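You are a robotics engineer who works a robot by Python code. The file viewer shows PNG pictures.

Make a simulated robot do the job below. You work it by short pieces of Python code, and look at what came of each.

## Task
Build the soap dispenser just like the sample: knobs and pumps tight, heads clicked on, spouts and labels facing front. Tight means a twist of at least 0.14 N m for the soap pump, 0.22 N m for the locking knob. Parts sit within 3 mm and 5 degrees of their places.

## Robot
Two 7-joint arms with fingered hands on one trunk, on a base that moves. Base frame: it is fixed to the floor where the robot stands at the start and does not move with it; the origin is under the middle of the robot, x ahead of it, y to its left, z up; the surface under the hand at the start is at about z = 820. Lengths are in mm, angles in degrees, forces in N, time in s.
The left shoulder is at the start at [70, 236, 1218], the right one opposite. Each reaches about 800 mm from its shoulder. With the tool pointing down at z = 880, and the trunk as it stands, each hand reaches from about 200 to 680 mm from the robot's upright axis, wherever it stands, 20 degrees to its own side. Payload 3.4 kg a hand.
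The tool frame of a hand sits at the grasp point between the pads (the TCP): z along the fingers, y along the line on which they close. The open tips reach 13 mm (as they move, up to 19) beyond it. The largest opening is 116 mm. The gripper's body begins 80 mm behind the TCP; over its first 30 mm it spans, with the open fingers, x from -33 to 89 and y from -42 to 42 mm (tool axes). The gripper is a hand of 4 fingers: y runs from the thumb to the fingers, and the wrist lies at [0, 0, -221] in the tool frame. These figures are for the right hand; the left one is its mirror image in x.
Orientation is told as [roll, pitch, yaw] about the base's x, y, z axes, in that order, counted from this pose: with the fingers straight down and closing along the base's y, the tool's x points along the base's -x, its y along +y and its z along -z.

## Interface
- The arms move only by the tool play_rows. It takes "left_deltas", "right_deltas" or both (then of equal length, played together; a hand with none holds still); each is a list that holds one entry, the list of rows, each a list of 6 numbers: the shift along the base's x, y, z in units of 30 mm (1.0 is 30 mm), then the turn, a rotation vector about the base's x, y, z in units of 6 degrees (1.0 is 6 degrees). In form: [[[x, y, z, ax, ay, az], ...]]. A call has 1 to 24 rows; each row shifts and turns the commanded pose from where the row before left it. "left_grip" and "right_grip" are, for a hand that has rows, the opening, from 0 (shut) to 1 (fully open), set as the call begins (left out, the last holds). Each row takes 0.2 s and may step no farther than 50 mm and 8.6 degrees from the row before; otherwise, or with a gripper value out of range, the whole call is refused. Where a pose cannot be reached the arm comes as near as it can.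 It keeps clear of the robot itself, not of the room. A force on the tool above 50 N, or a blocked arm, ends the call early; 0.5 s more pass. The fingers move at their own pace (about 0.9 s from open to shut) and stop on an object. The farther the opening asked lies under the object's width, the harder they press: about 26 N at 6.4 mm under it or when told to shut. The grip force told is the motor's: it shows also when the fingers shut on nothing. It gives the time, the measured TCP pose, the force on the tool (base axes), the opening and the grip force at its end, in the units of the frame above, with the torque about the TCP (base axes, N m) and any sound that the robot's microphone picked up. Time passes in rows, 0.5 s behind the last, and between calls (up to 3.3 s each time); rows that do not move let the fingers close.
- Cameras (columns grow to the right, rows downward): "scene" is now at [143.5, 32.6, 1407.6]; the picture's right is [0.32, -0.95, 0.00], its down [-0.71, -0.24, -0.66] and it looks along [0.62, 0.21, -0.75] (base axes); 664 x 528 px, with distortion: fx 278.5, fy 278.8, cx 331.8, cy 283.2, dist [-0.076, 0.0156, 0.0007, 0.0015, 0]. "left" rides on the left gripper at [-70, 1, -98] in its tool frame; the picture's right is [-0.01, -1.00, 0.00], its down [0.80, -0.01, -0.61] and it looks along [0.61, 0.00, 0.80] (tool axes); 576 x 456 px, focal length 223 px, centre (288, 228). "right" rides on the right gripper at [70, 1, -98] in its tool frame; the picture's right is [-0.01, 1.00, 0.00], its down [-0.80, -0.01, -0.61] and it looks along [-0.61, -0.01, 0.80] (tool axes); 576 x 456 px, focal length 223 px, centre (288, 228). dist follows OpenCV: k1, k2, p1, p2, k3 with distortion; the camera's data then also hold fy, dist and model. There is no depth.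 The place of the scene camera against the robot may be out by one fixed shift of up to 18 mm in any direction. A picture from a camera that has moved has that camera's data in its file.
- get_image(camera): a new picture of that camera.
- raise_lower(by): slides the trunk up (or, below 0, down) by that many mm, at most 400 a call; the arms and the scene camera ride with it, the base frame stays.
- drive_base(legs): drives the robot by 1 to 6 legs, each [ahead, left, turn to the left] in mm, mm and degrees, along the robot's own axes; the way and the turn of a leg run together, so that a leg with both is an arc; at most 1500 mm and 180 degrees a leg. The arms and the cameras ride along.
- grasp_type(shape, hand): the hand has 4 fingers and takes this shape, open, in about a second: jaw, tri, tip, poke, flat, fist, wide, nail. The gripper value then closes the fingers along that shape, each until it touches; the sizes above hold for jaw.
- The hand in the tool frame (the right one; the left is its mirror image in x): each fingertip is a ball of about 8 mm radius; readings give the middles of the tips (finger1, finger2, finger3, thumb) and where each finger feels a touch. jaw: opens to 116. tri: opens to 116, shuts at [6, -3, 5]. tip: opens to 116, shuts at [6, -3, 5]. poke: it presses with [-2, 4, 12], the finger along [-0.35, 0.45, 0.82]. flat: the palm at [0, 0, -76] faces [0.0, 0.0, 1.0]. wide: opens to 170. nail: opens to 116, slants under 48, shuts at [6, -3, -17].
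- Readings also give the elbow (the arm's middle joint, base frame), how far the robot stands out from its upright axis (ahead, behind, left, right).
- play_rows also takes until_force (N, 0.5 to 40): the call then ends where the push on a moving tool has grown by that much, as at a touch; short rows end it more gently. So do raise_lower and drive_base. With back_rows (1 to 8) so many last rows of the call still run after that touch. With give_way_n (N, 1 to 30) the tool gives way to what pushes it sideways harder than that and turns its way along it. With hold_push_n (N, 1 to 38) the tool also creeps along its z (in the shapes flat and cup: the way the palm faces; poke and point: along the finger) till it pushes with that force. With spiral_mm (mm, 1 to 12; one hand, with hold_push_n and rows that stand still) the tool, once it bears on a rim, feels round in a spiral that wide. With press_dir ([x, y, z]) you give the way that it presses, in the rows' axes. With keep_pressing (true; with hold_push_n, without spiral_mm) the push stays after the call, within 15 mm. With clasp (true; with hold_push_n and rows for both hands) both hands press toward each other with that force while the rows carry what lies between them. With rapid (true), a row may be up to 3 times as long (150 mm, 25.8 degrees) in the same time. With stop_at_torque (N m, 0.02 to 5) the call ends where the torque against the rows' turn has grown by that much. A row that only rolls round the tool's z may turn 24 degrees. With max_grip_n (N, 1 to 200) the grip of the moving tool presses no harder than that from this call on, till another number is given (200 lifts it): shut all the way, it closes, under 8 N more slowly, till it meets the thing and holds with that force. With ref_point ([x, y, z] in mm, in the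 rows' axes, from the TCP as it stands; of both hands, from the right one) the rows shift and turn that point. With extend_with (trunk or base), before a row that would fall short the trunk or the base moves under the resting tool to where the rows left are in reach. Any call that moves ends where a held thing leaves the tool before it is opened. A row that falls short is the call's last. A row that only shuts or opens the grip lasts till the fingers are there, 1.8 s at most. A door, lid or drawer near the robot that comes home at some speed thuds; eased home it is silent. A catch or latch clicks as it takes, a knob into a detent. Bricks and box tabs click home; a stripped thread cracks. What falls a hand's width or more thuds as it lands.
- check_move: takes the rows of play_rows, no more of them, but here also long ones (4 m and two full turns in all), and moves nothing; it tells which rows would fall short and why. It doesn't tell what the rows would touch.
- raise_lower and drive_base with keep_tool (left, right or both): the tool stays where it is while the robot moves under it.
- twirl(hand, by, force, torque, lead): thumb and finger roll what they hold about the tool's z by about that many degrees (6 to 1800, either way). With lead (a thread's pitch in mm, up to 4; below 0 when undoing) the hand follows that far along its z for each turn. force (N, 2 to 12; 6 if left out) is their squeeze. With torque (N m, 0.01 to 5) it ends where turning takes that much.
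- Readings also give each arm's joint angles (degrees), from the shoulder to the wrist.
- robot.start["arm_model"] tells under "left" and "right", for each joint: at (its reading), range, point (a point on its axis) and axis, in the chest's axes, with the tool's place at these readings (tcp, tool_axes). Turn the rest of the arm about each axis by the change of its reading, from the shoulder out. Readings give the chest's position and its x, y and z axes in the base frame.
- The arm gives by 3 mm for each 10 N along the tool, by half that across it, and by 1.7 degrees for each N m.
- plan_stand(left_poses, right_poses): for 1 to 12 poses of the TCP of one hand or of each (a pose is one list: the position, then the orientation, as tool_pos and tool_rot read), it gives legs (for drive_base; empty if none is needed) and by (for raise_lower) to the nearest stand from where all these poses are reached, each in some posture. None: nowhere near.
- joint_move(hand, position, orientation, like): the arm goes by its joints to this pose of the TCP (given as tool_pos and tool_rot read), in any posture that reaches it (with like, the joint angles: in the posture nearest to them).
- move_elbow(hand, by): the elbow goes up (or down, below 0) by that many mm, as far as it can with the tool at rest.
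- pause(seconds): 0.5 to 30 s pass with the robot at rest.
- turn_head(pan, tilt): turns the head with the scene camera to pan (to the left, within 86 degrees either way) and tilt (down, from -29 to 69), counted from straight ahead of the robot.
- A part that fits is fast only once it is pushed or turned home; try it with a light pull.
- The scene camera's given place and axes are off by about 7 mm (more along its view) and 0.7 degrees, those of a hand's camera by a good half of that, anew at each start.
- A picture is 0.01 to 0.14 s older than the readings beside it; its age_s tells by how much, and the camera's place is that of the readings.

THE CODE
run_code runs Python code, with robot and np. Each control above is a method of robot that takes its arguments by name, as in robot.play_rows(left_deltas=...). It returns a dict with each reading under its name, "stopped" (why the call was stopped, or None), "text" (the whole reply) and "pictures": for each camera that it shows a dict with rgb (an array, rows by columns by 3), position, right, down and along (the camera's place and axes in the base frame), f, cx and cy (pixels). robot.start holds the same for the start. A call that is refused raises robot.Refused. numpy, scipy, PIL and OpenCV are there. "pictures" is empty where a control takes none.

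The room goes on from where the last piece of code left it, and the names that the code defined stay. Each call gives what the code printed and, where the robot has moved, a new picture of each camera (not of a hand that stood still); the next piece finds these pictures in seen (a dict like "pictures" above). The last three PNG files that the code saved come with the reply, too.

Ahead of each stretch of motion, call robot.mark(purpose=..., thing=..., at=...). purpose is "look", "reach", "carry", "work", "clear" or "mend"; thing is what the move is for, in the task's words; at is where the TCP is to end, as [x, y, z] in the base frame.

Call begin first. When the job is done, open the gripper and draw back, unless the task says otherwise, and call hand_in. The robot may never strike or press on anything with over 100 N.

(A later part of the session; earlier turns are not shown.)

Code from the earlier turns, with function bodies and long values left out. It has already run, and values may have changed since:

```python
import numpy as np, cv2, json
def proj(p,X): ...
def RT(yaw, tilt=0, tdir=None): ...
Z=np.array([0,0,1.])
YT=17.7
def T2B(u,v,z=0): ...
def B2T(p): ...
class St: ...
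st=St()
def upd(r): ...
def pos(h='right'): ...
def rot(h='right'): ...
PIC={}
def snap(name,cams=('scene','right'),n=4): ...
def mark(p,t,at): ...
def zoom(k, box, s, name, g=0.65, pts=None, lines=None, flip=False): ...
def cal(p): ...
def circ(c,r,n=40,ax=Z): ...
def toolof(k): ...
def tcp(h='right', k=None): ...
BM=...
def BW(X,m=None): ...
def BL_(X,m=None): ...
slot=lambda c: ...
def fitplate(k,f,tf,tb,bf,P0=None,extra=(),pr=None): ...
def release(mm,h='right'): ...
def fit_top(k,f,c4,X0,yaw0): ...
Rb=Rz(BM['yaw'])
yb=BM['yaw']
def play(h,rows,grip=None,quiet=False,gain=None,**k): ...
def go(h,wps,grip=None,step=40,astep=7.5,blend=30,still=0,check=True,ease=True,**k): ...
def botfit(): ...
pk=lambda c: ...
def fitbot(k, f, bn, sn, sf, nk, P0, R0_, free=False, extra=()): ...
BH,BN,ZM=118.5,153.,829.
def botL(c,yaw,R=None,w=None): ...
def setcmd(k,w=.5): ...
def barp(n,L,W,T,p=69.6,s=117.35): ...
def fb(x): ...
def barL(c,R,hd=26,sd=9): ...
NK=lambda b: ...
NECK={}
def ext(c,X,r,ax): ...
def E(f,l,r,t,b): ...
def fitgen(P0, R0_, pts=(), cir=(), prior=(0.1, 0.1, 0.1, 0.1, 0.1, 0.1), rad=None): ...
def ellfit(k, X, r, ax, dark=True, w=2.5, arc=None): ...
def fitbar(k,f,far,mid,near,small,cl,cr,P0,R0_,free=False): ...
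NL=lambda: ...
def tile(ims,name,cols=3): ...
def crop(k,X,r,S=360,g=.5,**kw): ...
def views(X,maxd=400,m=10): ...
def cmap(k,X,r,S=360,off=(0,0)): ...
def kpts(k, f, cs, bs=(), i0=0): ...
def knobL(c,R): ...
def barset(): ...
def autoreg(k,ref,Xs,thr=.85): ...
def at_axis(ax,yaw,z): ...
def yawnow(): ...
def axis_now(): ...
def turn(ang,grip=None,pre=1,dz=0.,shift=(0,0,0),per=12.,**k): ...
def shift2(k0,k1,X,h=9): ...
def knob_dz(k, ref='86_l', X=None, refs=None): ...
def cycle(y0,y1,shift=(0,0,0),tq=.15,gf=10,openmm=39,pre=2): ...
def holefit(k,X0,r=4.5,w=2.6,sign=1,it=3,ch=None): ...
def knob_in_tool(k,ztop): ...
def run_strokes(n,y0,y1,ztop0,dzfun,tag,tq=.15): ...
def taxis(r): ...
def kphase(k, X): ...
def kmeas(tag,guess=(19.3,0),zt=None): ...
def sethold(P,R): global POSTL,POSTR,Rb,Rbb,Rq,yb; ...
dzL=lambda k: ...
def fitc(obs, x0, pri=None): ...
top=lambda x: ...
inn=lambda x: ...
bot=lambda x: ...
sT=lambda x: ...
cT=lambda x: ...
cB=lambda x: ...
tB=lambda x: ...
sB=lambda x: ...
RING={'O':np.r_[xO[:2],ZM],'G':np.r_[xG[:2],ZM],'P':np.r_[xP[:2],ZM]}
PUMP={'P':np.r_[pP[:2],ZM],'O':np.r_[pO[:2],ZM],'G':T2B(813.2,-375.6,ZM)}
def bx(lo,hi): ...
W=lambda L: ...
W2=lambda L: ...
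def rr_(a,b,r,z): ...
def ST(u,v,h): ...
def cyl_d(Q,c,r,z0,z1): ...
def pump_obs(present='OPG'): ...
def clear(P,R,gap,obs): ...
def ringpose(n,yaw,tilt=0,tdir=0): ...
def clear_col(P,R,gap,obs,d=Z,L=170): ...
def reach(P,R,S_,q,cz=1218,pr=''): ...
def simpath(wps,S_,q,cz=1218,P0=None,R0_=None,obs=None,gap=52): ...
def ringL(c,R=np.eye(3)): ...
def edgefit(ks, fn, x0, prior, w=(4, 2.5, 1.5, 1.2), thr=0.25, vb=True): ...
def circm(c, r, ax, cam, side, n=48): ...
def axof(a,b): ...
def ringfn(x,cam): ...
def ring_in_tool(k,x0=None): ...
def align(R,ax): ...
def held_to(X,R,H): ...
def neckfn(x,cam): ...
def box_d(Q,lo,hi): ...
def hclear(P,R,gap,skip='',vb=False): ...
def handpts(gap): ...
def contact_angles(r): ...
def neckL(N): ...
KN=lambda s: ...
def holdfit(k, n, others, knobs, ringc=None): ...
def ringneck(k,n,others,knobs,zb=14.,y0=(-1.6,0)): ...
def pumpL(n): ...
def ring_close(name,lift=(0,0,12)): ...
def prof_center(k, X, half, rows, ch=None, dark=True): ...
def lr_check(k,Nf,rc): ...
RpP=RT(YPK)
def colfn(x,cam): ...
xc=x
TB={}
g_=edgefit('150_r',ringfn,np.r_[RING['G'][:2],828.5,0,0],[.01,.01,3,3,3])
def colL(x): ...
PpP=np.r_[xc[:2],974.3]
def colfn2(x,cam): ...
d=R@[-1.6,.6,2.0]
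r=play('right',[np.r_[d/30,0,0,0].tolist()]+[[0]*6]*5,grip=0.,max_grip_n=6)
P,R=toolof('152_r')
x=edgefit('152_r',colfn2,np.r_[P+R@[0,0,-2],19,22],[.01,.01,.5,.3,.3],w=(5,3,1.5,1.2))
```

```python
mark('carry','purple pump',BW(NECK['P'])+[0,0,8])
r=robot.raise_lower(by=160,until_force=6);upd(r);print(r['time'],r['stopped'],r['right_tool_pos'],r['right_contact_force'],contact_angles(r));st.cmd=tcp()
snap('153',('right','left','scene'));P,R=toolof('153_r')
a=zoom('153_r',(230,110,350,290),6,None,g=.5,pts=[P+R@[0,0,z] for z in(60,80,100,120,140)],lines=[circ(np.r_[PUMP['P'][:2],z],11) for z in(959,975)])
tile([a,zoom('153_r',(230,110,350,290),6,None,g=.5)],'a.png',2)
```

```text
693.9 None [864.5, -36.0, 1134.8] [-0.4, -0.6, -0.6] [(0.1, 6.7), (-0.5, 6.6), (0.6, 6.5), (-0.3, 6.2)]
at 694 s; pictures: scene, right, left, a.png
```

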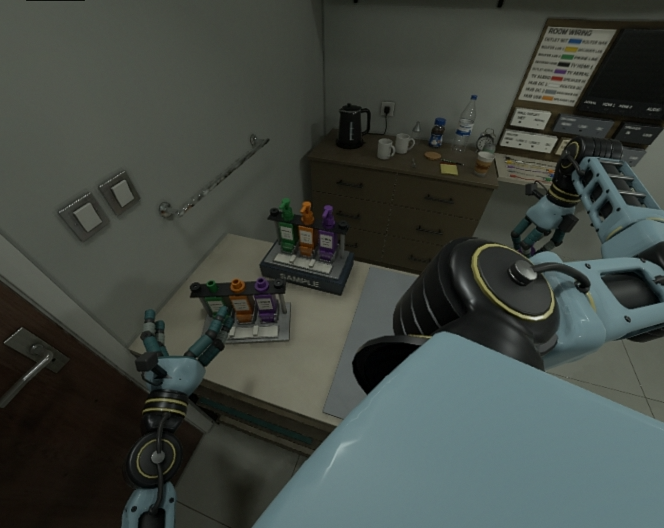

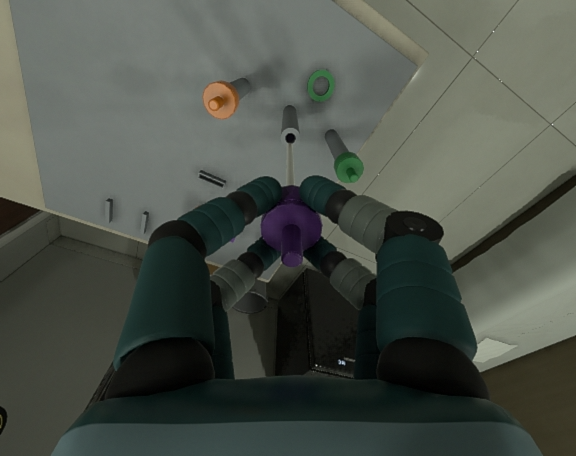

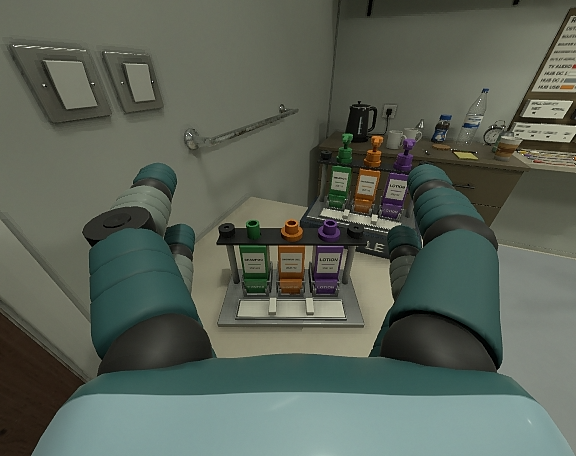

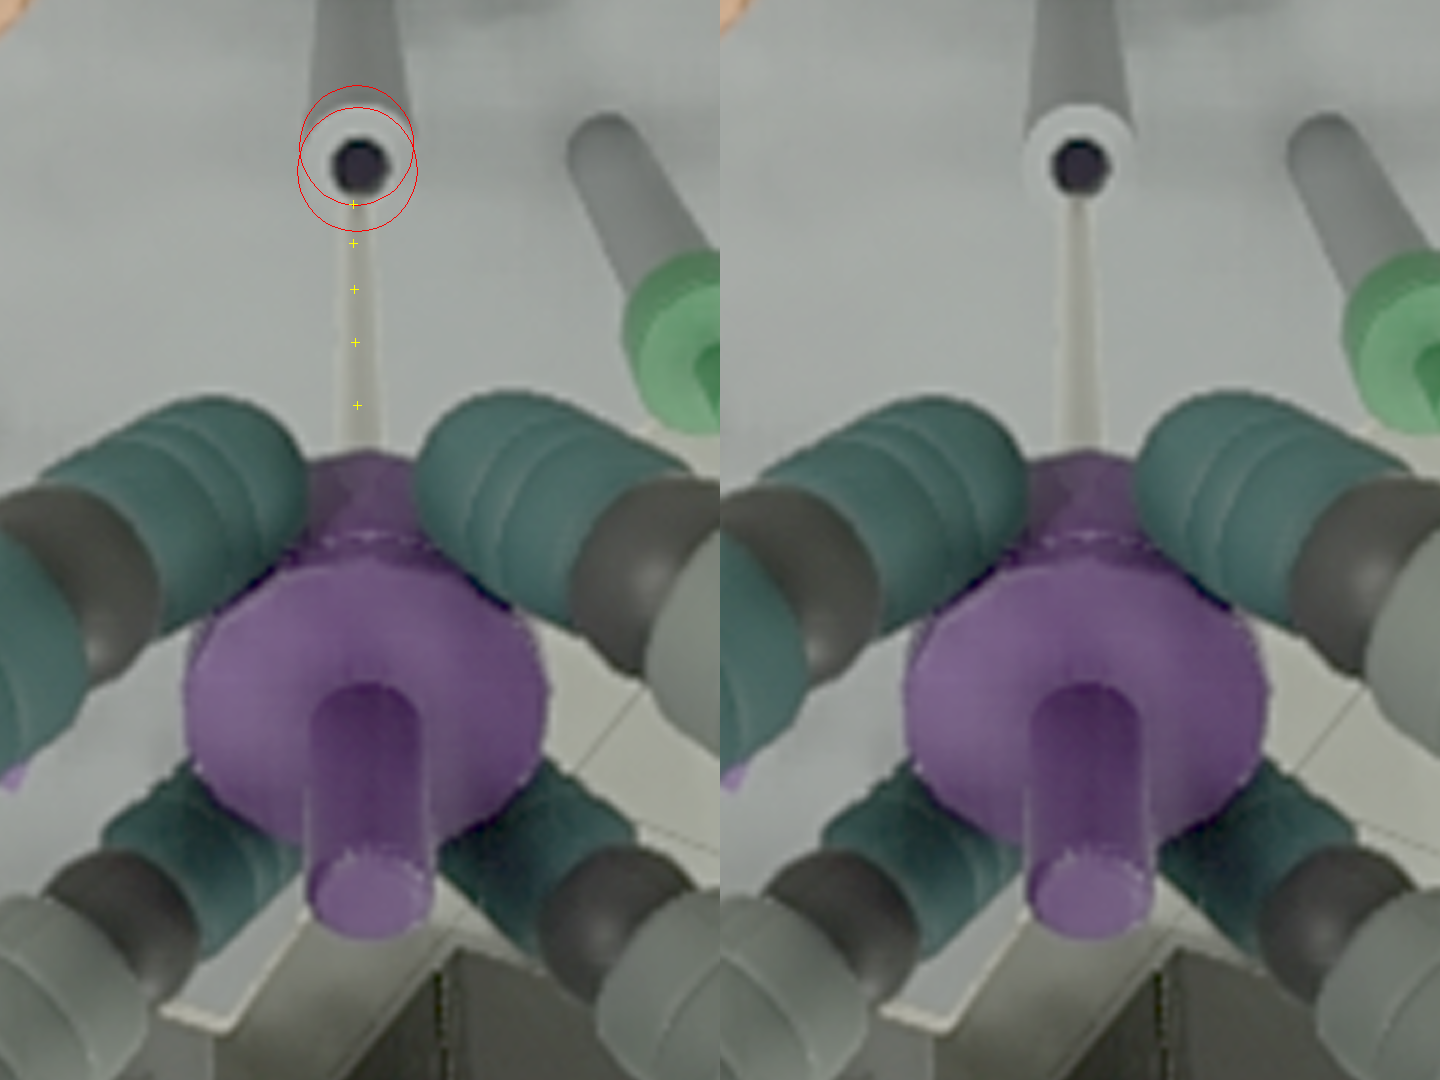

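```python
def pump_obs(present='OPG'):
    o=[]
    for n,c in PUMP.items():
        o.append((c,11,ZM,973.5))
        if n in present: o+=[(c,16.6,956,978),(c,4.8,977,1000)]
    return o
RI=RT(yb+270);N=BW(NECK['P'])
wp=[(T2B(770,-262,1150),RT(YT+212)),(T2B(660,40,1156),RT(YT+255)),(N+Rb@[0,-25,165],RI),(N+[0,0,148],RI)]
r=go('right',wp,step=40,astep=7,blend=50);print(contact_angles(r))
snap('154',('right','left'));P,R=toolof('154_r')
def dipL(P,R,o=(0,0)): return [(np.array([P+R@[0,0,20],P+R@[o[0],o[1],140]]),(255,0,0))]
tile([crop('154_r',N+[0,0,10],40,S=700,lines=neckL(N)+dipL(P,R)),crop('154_r',N+[0,0,10],40,S=700),crop('154_l',N+[0,0,70],110,S=700,lines=neckL(N)+dipL(P,R)),crop('154_l',N+[0,0,5],36,S=700)],'a.png',2)
```

```text
Traceback (most recent call last):
  File "code226", line 10, in <module>
    r=go('right',wp,step=40,astep=7,blend=50);print(contact_angles(r))
  File "code72", line 21, in go
    if 'every row' not in t: raise Exception(t[:500])
                             ^^^^^^^^^^^^^^^^^^^^^^^^
Exception: right hand would fall short: row 5, 6, 7, 8, 9, 10, 11 (row 5: joint 2, 7 at its end (1 is at the shoulder); short by 19.0 mm and 3.0 degrees; another posture of the arm reaches the last pose; with extend_with the robot looks for a place from which the rows are in reach)
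right fingertips at the last pose, as now bent (base frame): [[508.0, 541.0, 1130.0], [533.0, 511.0, 1130.0], [514.0, 496.0, 1130.0], [491.0, 525.0, 1131.0]]
at 694 s; pictures: scene
```

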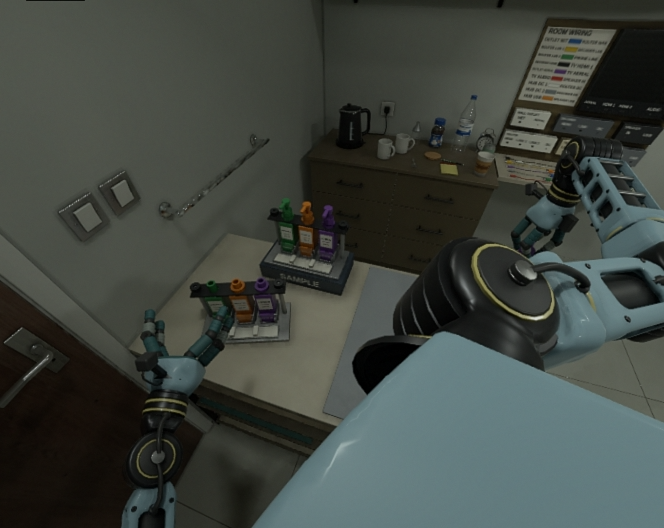

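```python
wp=[(T2B(785,-235,1153),RT(YT+208)),(T2B(765,-40,1156),RT(YT+222)),(T2B(700,190,1156),RT(YT+264)),(N+Rb@[0,-25,165],RT(yb+266)),(N+[0,0,148],RI)]
r=go('right',wp,step=40,astep=7,blend=50);print(contact_angles(r))
snap('154',('right','left'));P,R=toolof('154_r')
def dipL(P,R,o=(0,0)): return [(np.array([P+R@[0,0,20],P+R@[o[0],o[1],140]]),(255,0,0))]
tile([crop('154_r',N+[0,0,10],40,S=700,lines=neckL(N)+dipL(P,R)),crop('154_r',N+[0,0,10],40,S=700),crop('154_l',N+[0,0,70],110,S=700,lines=neckL(N)+dipL(P,R)),crop('154_l',N+[0,0,5],36,S=700)],'a.png',2)
```

```text
R t 698.9 stop: None pos=[511.2, 517.8, 1134.5] rot=[-0.1, 0.3, -50.9] force=[-1.2, 0.2, -1.5] torque=[0.01, 0.01, -0.02] gap=11.8 force=6.0 joint angles=[95.2, 61.8, -101.4, 74.9, -85.8, 83.8, -110.4]
    | right_touch: [[14.8, 8.0, 4.2], [-13.5, 10.2, 3.4], [-14.1, -7.4, 4.1], [14.2, -9.1, 5.0]]
    | right joints allow a turn about the tool's z of: [280.0, -60.0]
    lag [ 0.57 -0.64  0.24]
[(0.4, 6.1), (-1.1, 6.5), (-0.7, 6.4), (1.1, 5.5)]
at 699 s; pictures: scene, right, a.png
```

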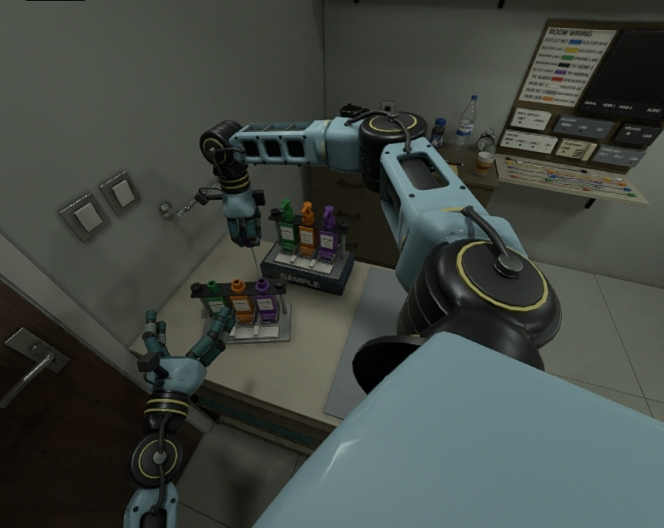

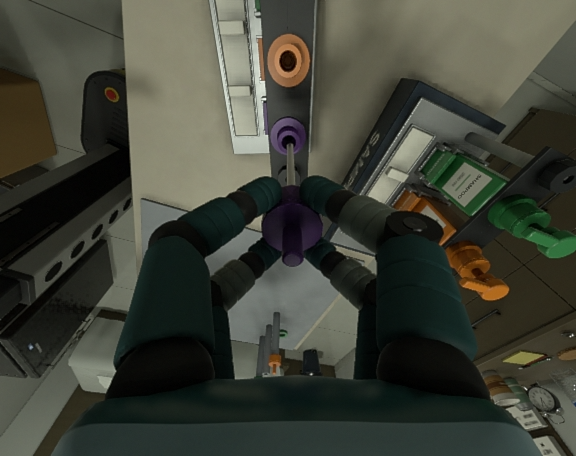

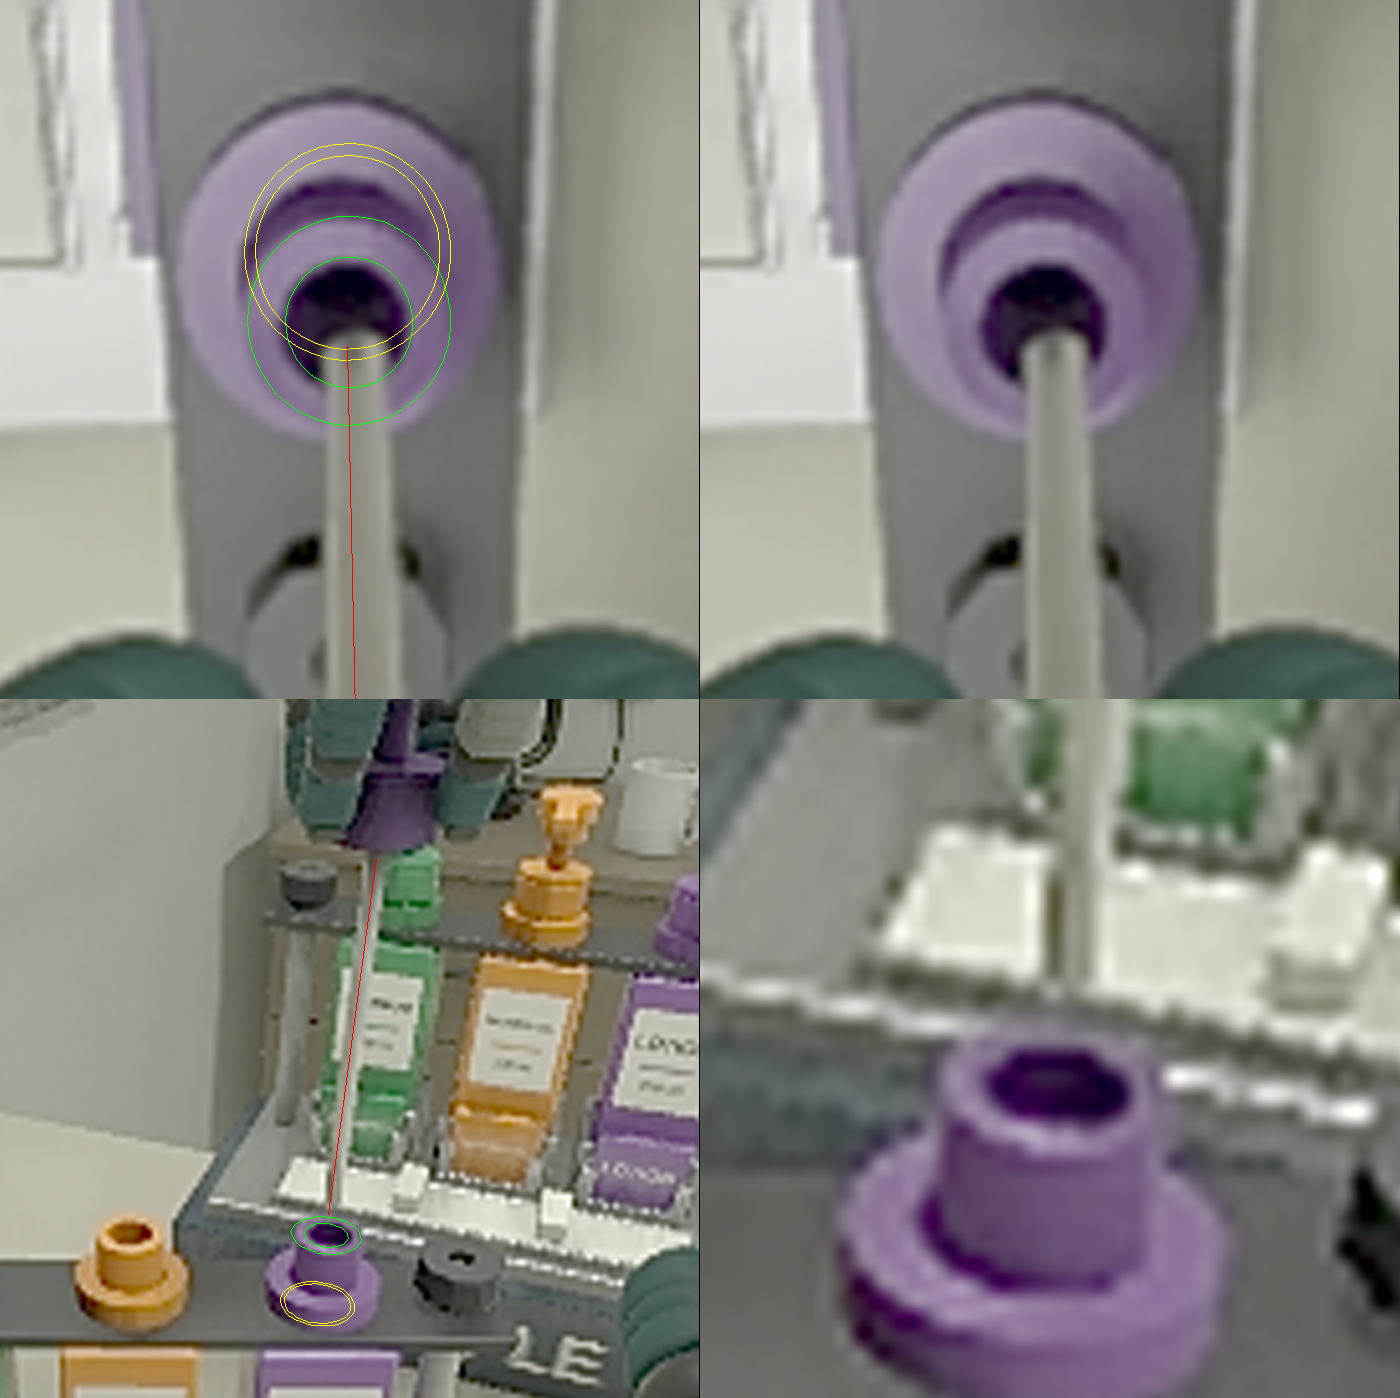

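```python
rows=[np.r_[Rb@[-1.2,.3,-3]/30,0,0,0].tolist()]+[[0,0,-5/30,0,0,0]]*4
r=play('right',rows,until_force=2.)
if r['stopped']: raise Exception('touch')
r=robot.raise_lower(by=-99);upd(r);print(r['time'],r['stopped'],r['right_tool_pos'],r['right_contact_force'],contact_angles(r));st.cmd=tcp()
snap('155',('right','left'));P,R=toolof('155_r')
x=edgefit('155_r',colfn2,np.r_[P+R@[0,0,-3],19,22],[.01,.01,.5,.3,.3],w=(4,3,1.5,1.2));print('collar top in tool',R.T@(x[:3]-P),'neck-collar',(N-x[:3])@Rb)
tile([crop('155_r',N+[0,0,5],40,S=700,lines=neckL(N)+colL(x)),crop('155_r',N+[0,0,5],40,S=700),crop('155_l',N+[0,0,10],36,S=700,lines=neckL(N)+colL(x)),crop('155_l',N+[0,0,10],36,S=700)],'a.png',2)
```

```text
R t 700.3 stop: None pos=[510.4, 519.0, 1111.2] rot=[0.0, 0.2, -51.0] force=[-0.4, 0.0, -0.3] torque=[0.02, 0.03, -0.02] gap=11.6 force=5.7 joint angles=[92.5, 61.2, -101.9, 74.2, -86.1, 80.8, -110.4]
    | right_touch: [[13.6, 8.3, 4.7], [-14.3, 10.5, 4.5], [-14.2, -8.0, 5.1], [14.0, -9.1, 4.6]]
    | right joints allow a turn about the tool's z of: [280.0, -60.0]
    lag [ 0.74  0.75 -0.2 ]
702.2 None [509.3, 517.5, 1014.6] [0.3, -0.4, -0.4] [(0.2, 5.7), (-0.6, 7.4), (-0.6, 6.8), (-0.5, 5.5)]
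edgefit [ 509.16  517.99 1016.43   21.25   22.09] n 81 med 0.26
collar top in tool [-0.7   0.68 -2.54] neck-collar [  1.11  -0.32 -29.69]
at 702 s; pictures: scene, right, left, a.png
```

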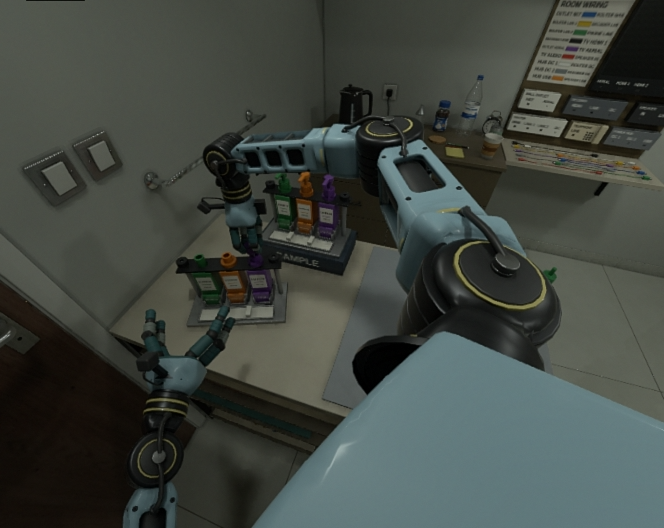

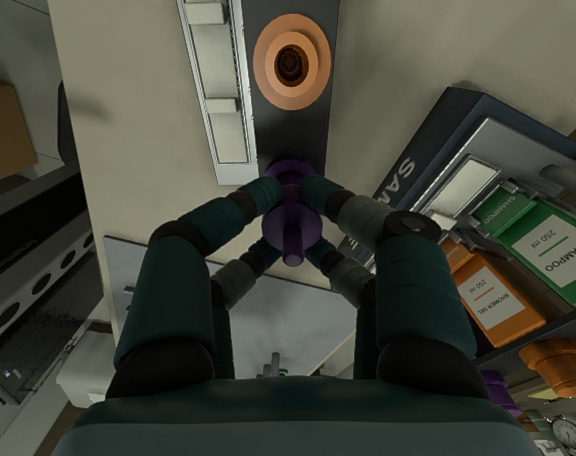

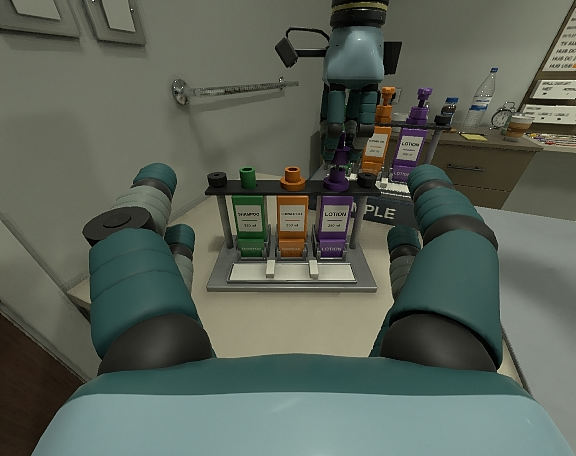

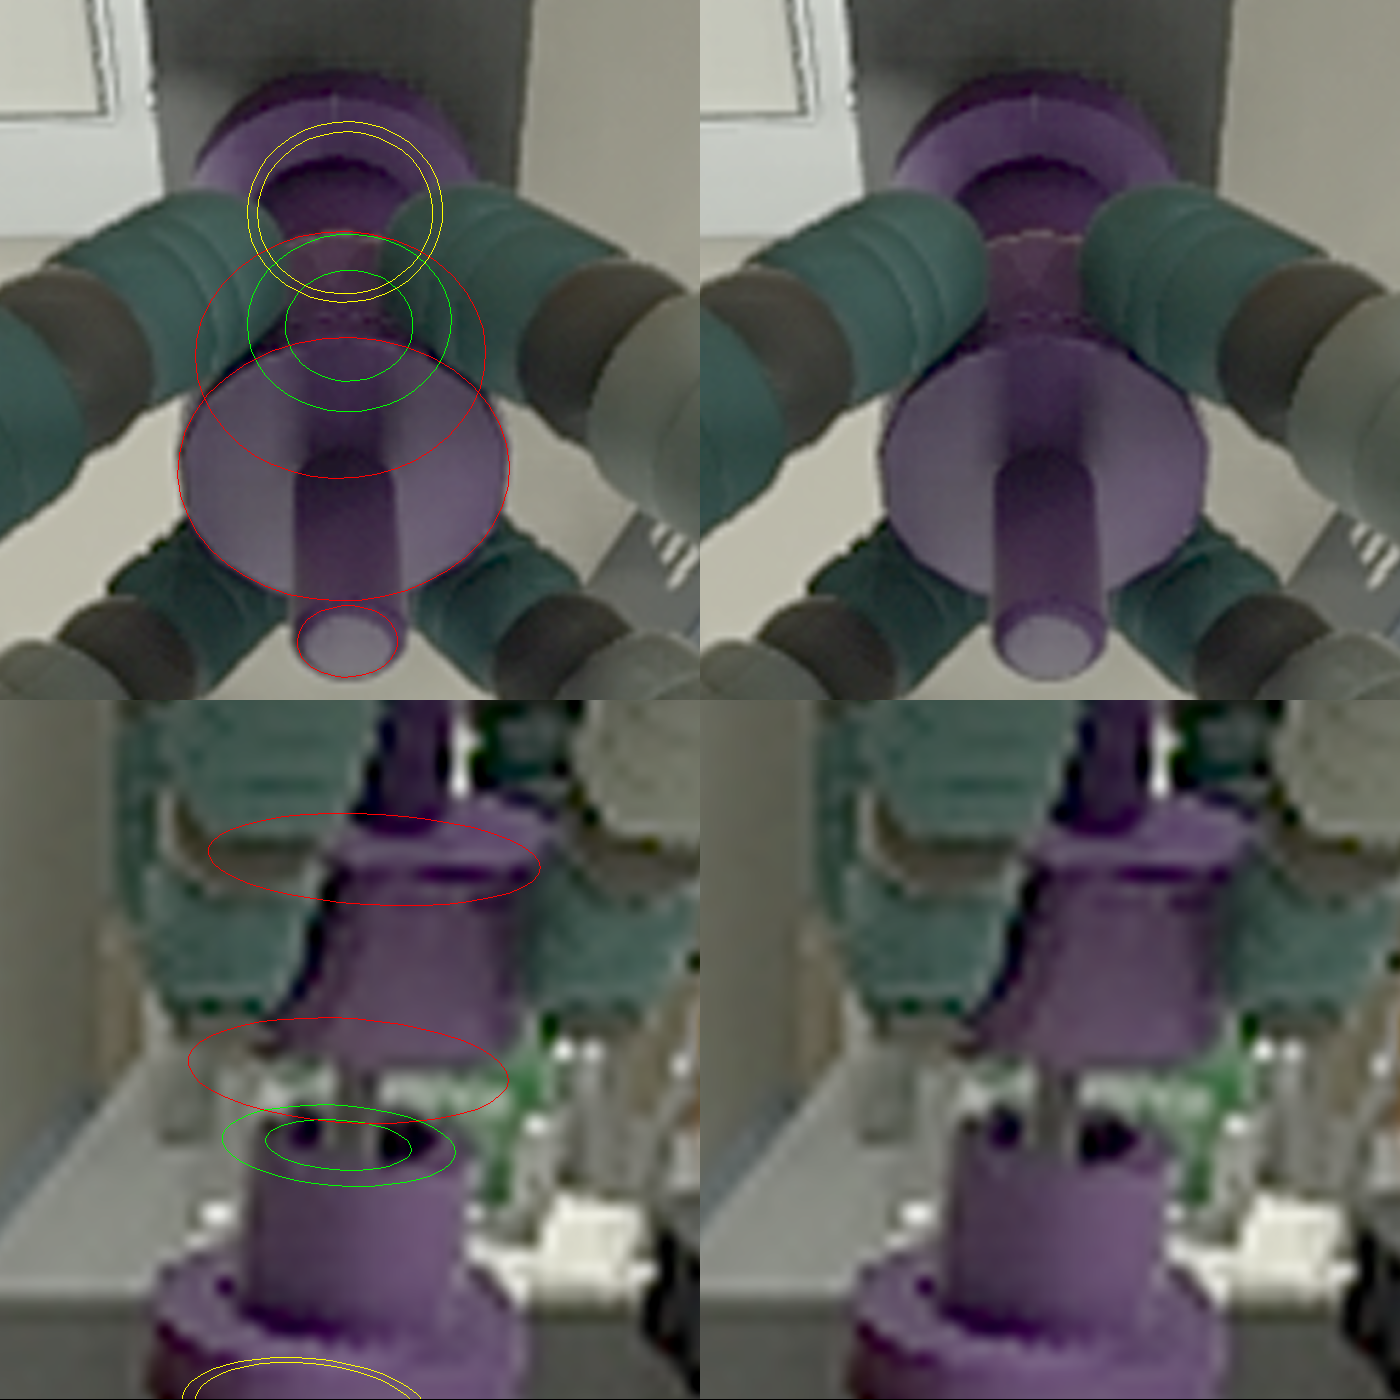

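```python
rows=[np.r_[Rb@[-.3,-.7,-4]/30,0,0,0].tolist()]+[[0,0,-2.5/30,0,0,0]]*10
r=play('right',rows,until_force=2.5);print(contact_angles(r),BL_(pos('right')))
snap('156',('right','left'));P,R=toolof('156_r')
tile([crop('156_r',N+[0,0,5],40,S=700),crop('156_l',N+[0,0,0],36,S=700)],'a.png',2)
```

```text
R t 704.0 stop: stopped in row 7 (right hand): the force on the tool changed by as much as was asked; the commanded pose now lies on the row's line, as far along as the tool got pos=[509.8, 517.4, 1000.0] rot=[-0.1, 0.1, -50.9] force=[0.4, 0.3, 1.8] torque=[-0.02, -0.01, 0.0] gap=11.3 force=5.8 joint angles=[91.8, 61.0, -102.9, 74.0, -85.9, 79.1, -110.4]
    | right_touch: [[14.0, 8.3, 4.0], [-12.6, 9.5, 4.4], [-13.9, -7.2, 4.6], [14.7, -9.1, 3.9]]
    | right joints allow a turn about the tool's z of: [280.0, -60.0]
    | stopped in row 7 (right hand): the force on the tool changed by as much as was asked; the commanded pose now lies on the row's line, as far along as the tool got
[(0.2, 6.4), (-0.1, 7.6), (-0.2, 6.7), (0.0, 5.1)] [ -0.86 -70.7  167.21]
at 704 s; pictures: scene, right, a.png
```

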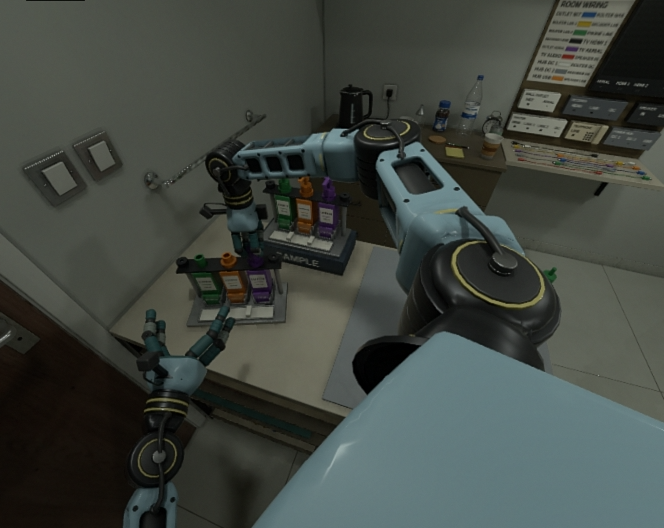

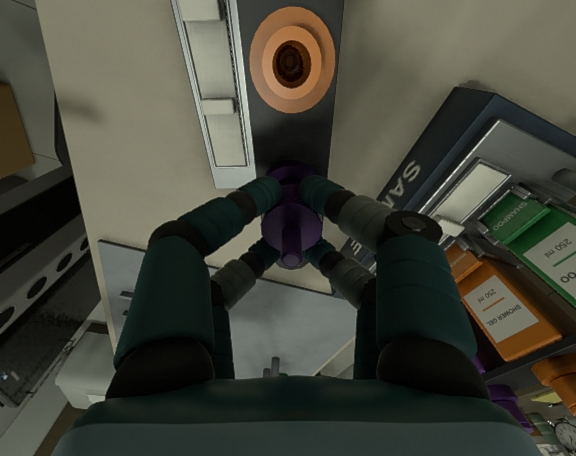

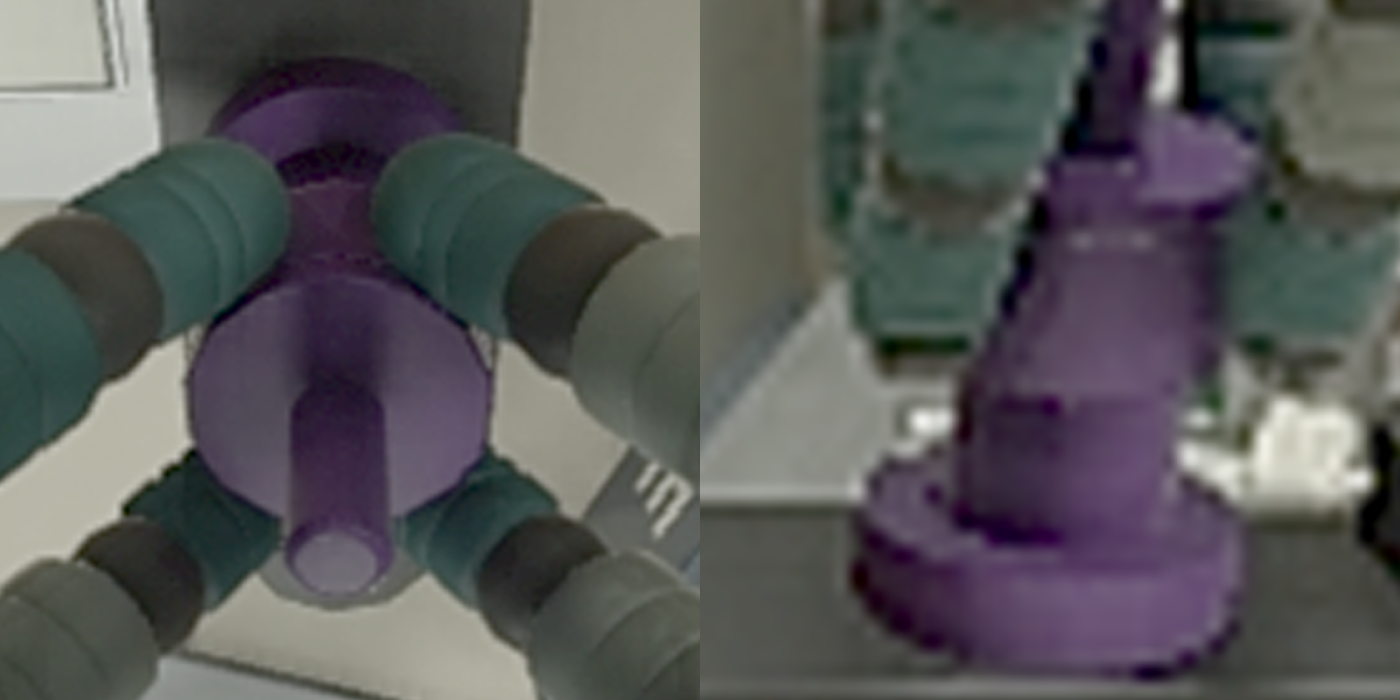

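```python
def roll(ang,per=20.,grip=None,pre=0,post=0,dz=0.,shift=(0,0,0),**k):
    # turn about the tool's own z; ang>0 = clockwise from above
    z=rot('right')[:,2];n=int(np.ceil(abs(ang)/per));rows=[np.r_[np.array(shift,float)/30/max(pre,1),0,0,0].tolist()]*pre+[np.r_[0,0,dz/30/n,z*ang/n/6].tolist()]*n+[[0]*6]*post
    g={} if grip is None else {'right_grip':grip/116}
    r=robot.play_rows(right_deltas=[rows],**g,**k);upd(r);st.cmd=None
    snd=[l for l in r['text'].split('\n') if any(w in l.lower() for w in('heard','click','crack','thud'))]
    print('t%.1f yaw %.1f j7 %.1f loc %s F %s T %s gap %.1f gf %.1f'%(r['time'],yawnow(),r['right_joint angles'][6],BL_(pos('right')).round(1),r['right_contact_force'],r['right_wrist_torque'],r['right_finger_gap'],r['right_grasp_force']),(r['stopped'] or '')[:110],snd)
    return r
mark('work','purple pump',BW(NECK['P'])+[0,0,3])
r=roll(180,per=12,hold_push_n=3,stop_at_torque=.1);print(contact_angles(r))
snap('157',('right','left'))
tile([crop('157_r',N+[0,0,5],40,S=700),crop('157_l',N+[0,0,0],36,S=700)],'a.png',2)
```

```text
t707.7 yaw 129.1 j7 69.5 loc [ -0.5 -70.4 160.6] F [0.6, 1.1, 4.0] T [0.04, -0.01, 0.05] gap 11.5 gf 5.6  []
[(0.1, 5.7), (-0.7, 6.6), (-1.0, 6.9), (0.4, 5.5)]
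at 708 s; pictures: scene, right, a.png
```

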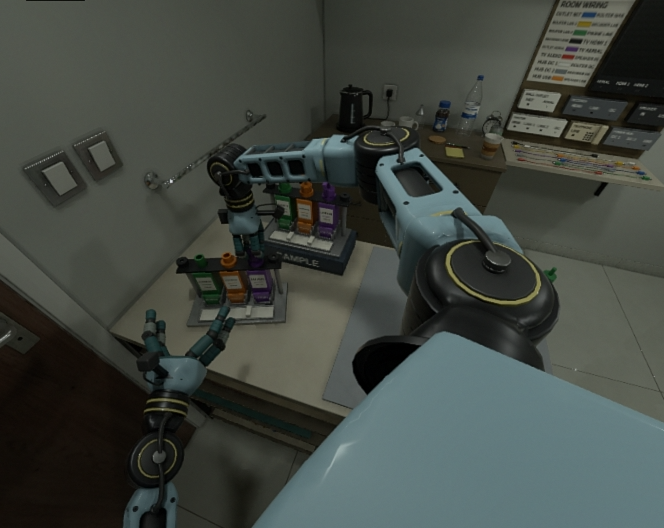

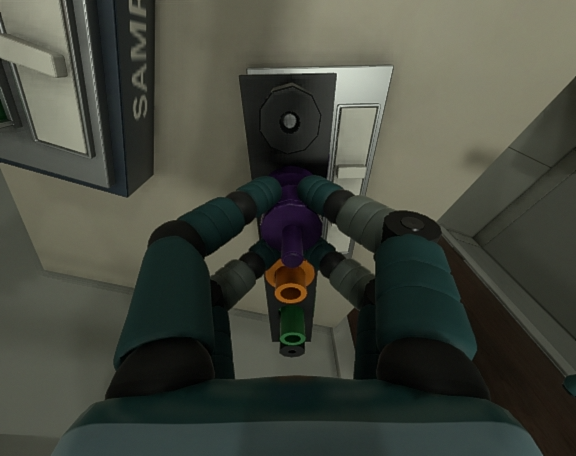

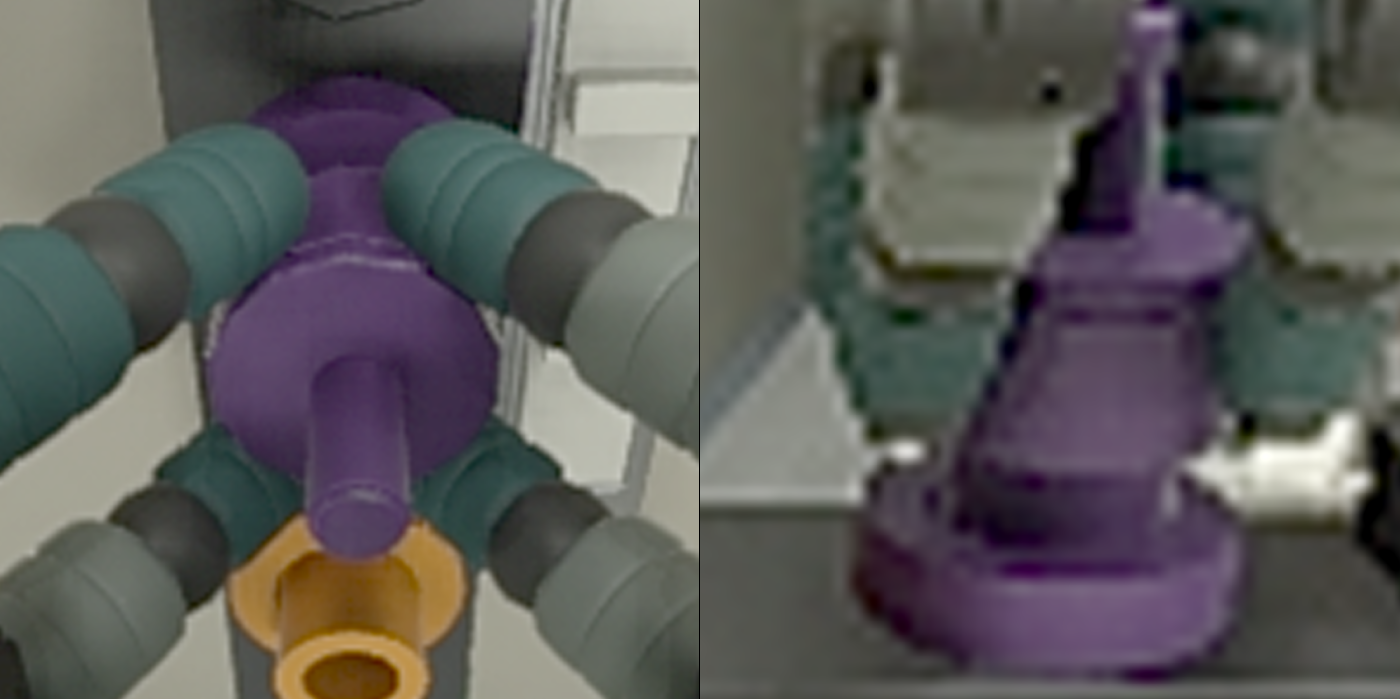

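```python
def col_z(k,n):
    # heights of the collar's lower and upper front edge in the left picture
    c=cal(k);g=cv2.GaussianBlur(PIC[k]['rgb'].astype(np.float32).mean(2),(0,0),.4);N_=BW(NECK[n]);d=c['position']-N_;d[2]=0;d/=np.linalg.norm(d);t=np.cross(Z,d);zs=np.arange(128,175,.1);o=[]
    for s in(-3,0,3):
        u=proj(c,np.c_[np.tile((N_+16*d+s*t)[:2],(len(zs),1)),zs+BM['z']]).astype(np.float32);o.append(cv2.remap(g,u[None,:,0],u[None,:,1],cv2.INTER_CUBIC)[0])
    return zs,np.mean(o,0)
r=roll(96,per=16,hold_push_n=3,stop_at_torque=.1)
snap('158',('left',))
if not r['stopped']:
    dz=max(0,159-BL_(pos('right'))[2])
    r=roll(-326,per=23.5,grip=23,pre=2,shift=(0,0,dz))
    snap('159',('right','left'));P,R=toolof('159_r')
    x=edgefit('159_r',colfn2,np.r_[P+R@[0,0,-3],19,22],[.01,.01,.1,.3,.3],w=(5,3,1.5,1.2));print('collar top in tool',R.T@(x[:3]-P),BL_(x[:3]))
    tile([crop('159_r',N+[0,0,5],40,S=700,lines=colL(x)),crop('158_l',N+[0,0,0],36,S=700),crop('159_l',N+[0,0,0],36,S=700)],'a.png',2)
```

```text
t709.5 yaw 33.2 j7 165.4 loc [ -1.1 -70.5 160. ] F [1.1, 0.0, 0.3] T [-0.01, 0.0, 0.02] gap 11.5 gf 5.5  []
t714.0 yaw 359.7 j7 -161.1 loc [  0.8 -70.9 160.3] F [-0.2, -0.1, 0.5] T [0.0, 0.02, 0.02] gap 23.6 gf 0.0  []
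edgefit [509.85 518.55 998.04  20.08  21.5 ] n 90 med 0.21
collar top in tool [-0.43  0.31 -4.44] [ -0.09 -69.83 165.25]
at 714 s; pictures: scene, right, a.png
```

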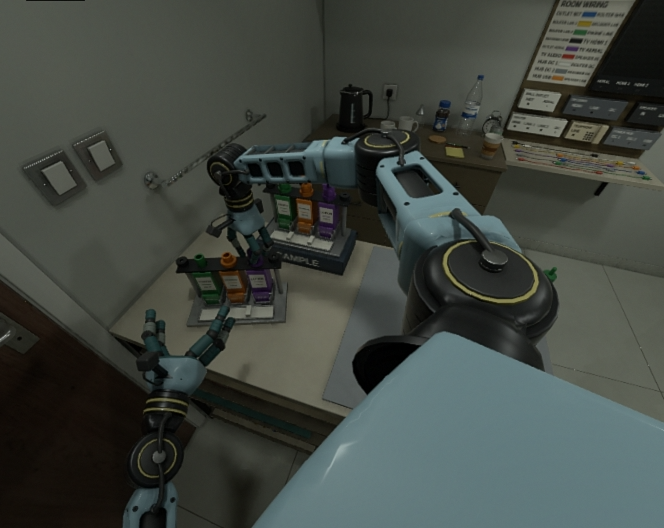

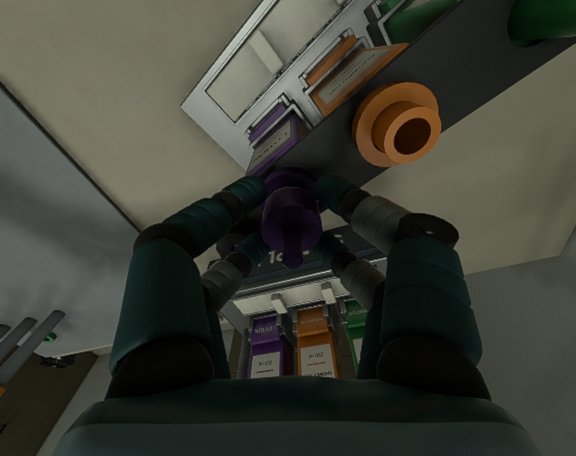

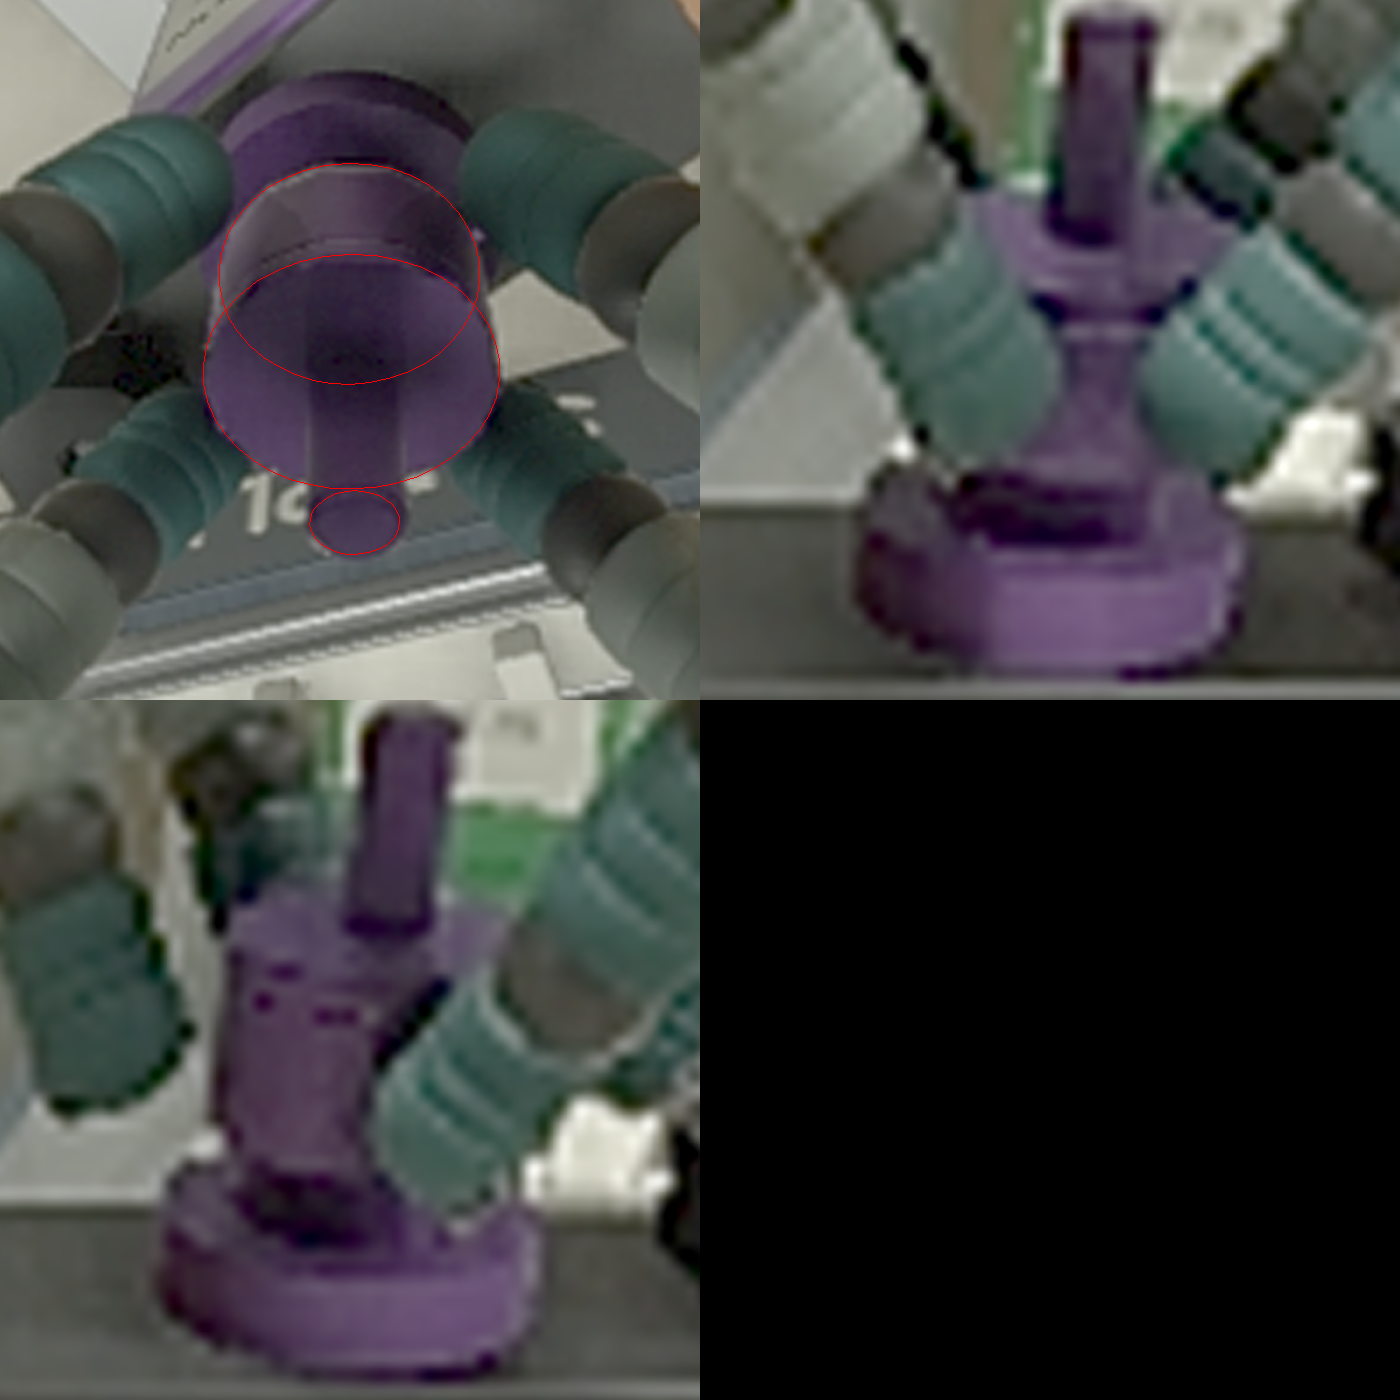

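```python
r=roll(325,per=18,grip=0,pre=3,hold_push_n=4,stop_at_torque=.1,max_grip_n=7);print(contact_angles(r))
snap('160',('right','left'));P,R=toolof('160_r')
x=edgefit('160_r',colfn2,np.r_[P+R@[0,0,-4],20,21.5],[.01,.01,.1,.3,.3],w=(5,3,1.5,1.2));print('collar top in tool',R.T@(x[:3]-P),BL_(x[:3]))
tile([crop('158_l',N+[0,0,0],36,S=700),crop('160_l',N+[0,0,0],36,S=700)],'a.png',2)
```

```text
t720.8 yaw 34.4 j7 163.8 loc [ -0.7 -71.2 155.3] F [-1.6, -2.7, 4.0] T [-0.01, 0.0, 0.01] gap 6.5 gf 7.2  []
[(-0.2, 5.6), (-0.4, 6.9), (0.1, 5.1), (0.1, 5.9)]
edgefit [511.   519.91 992.38  21.48  21.45] n 71 med 0.28
collar top in tool [-2.18  0.48 -5.28] [  1.65 -69.51 159.58]
at 721 s; pictures: scene, right, a.png
```

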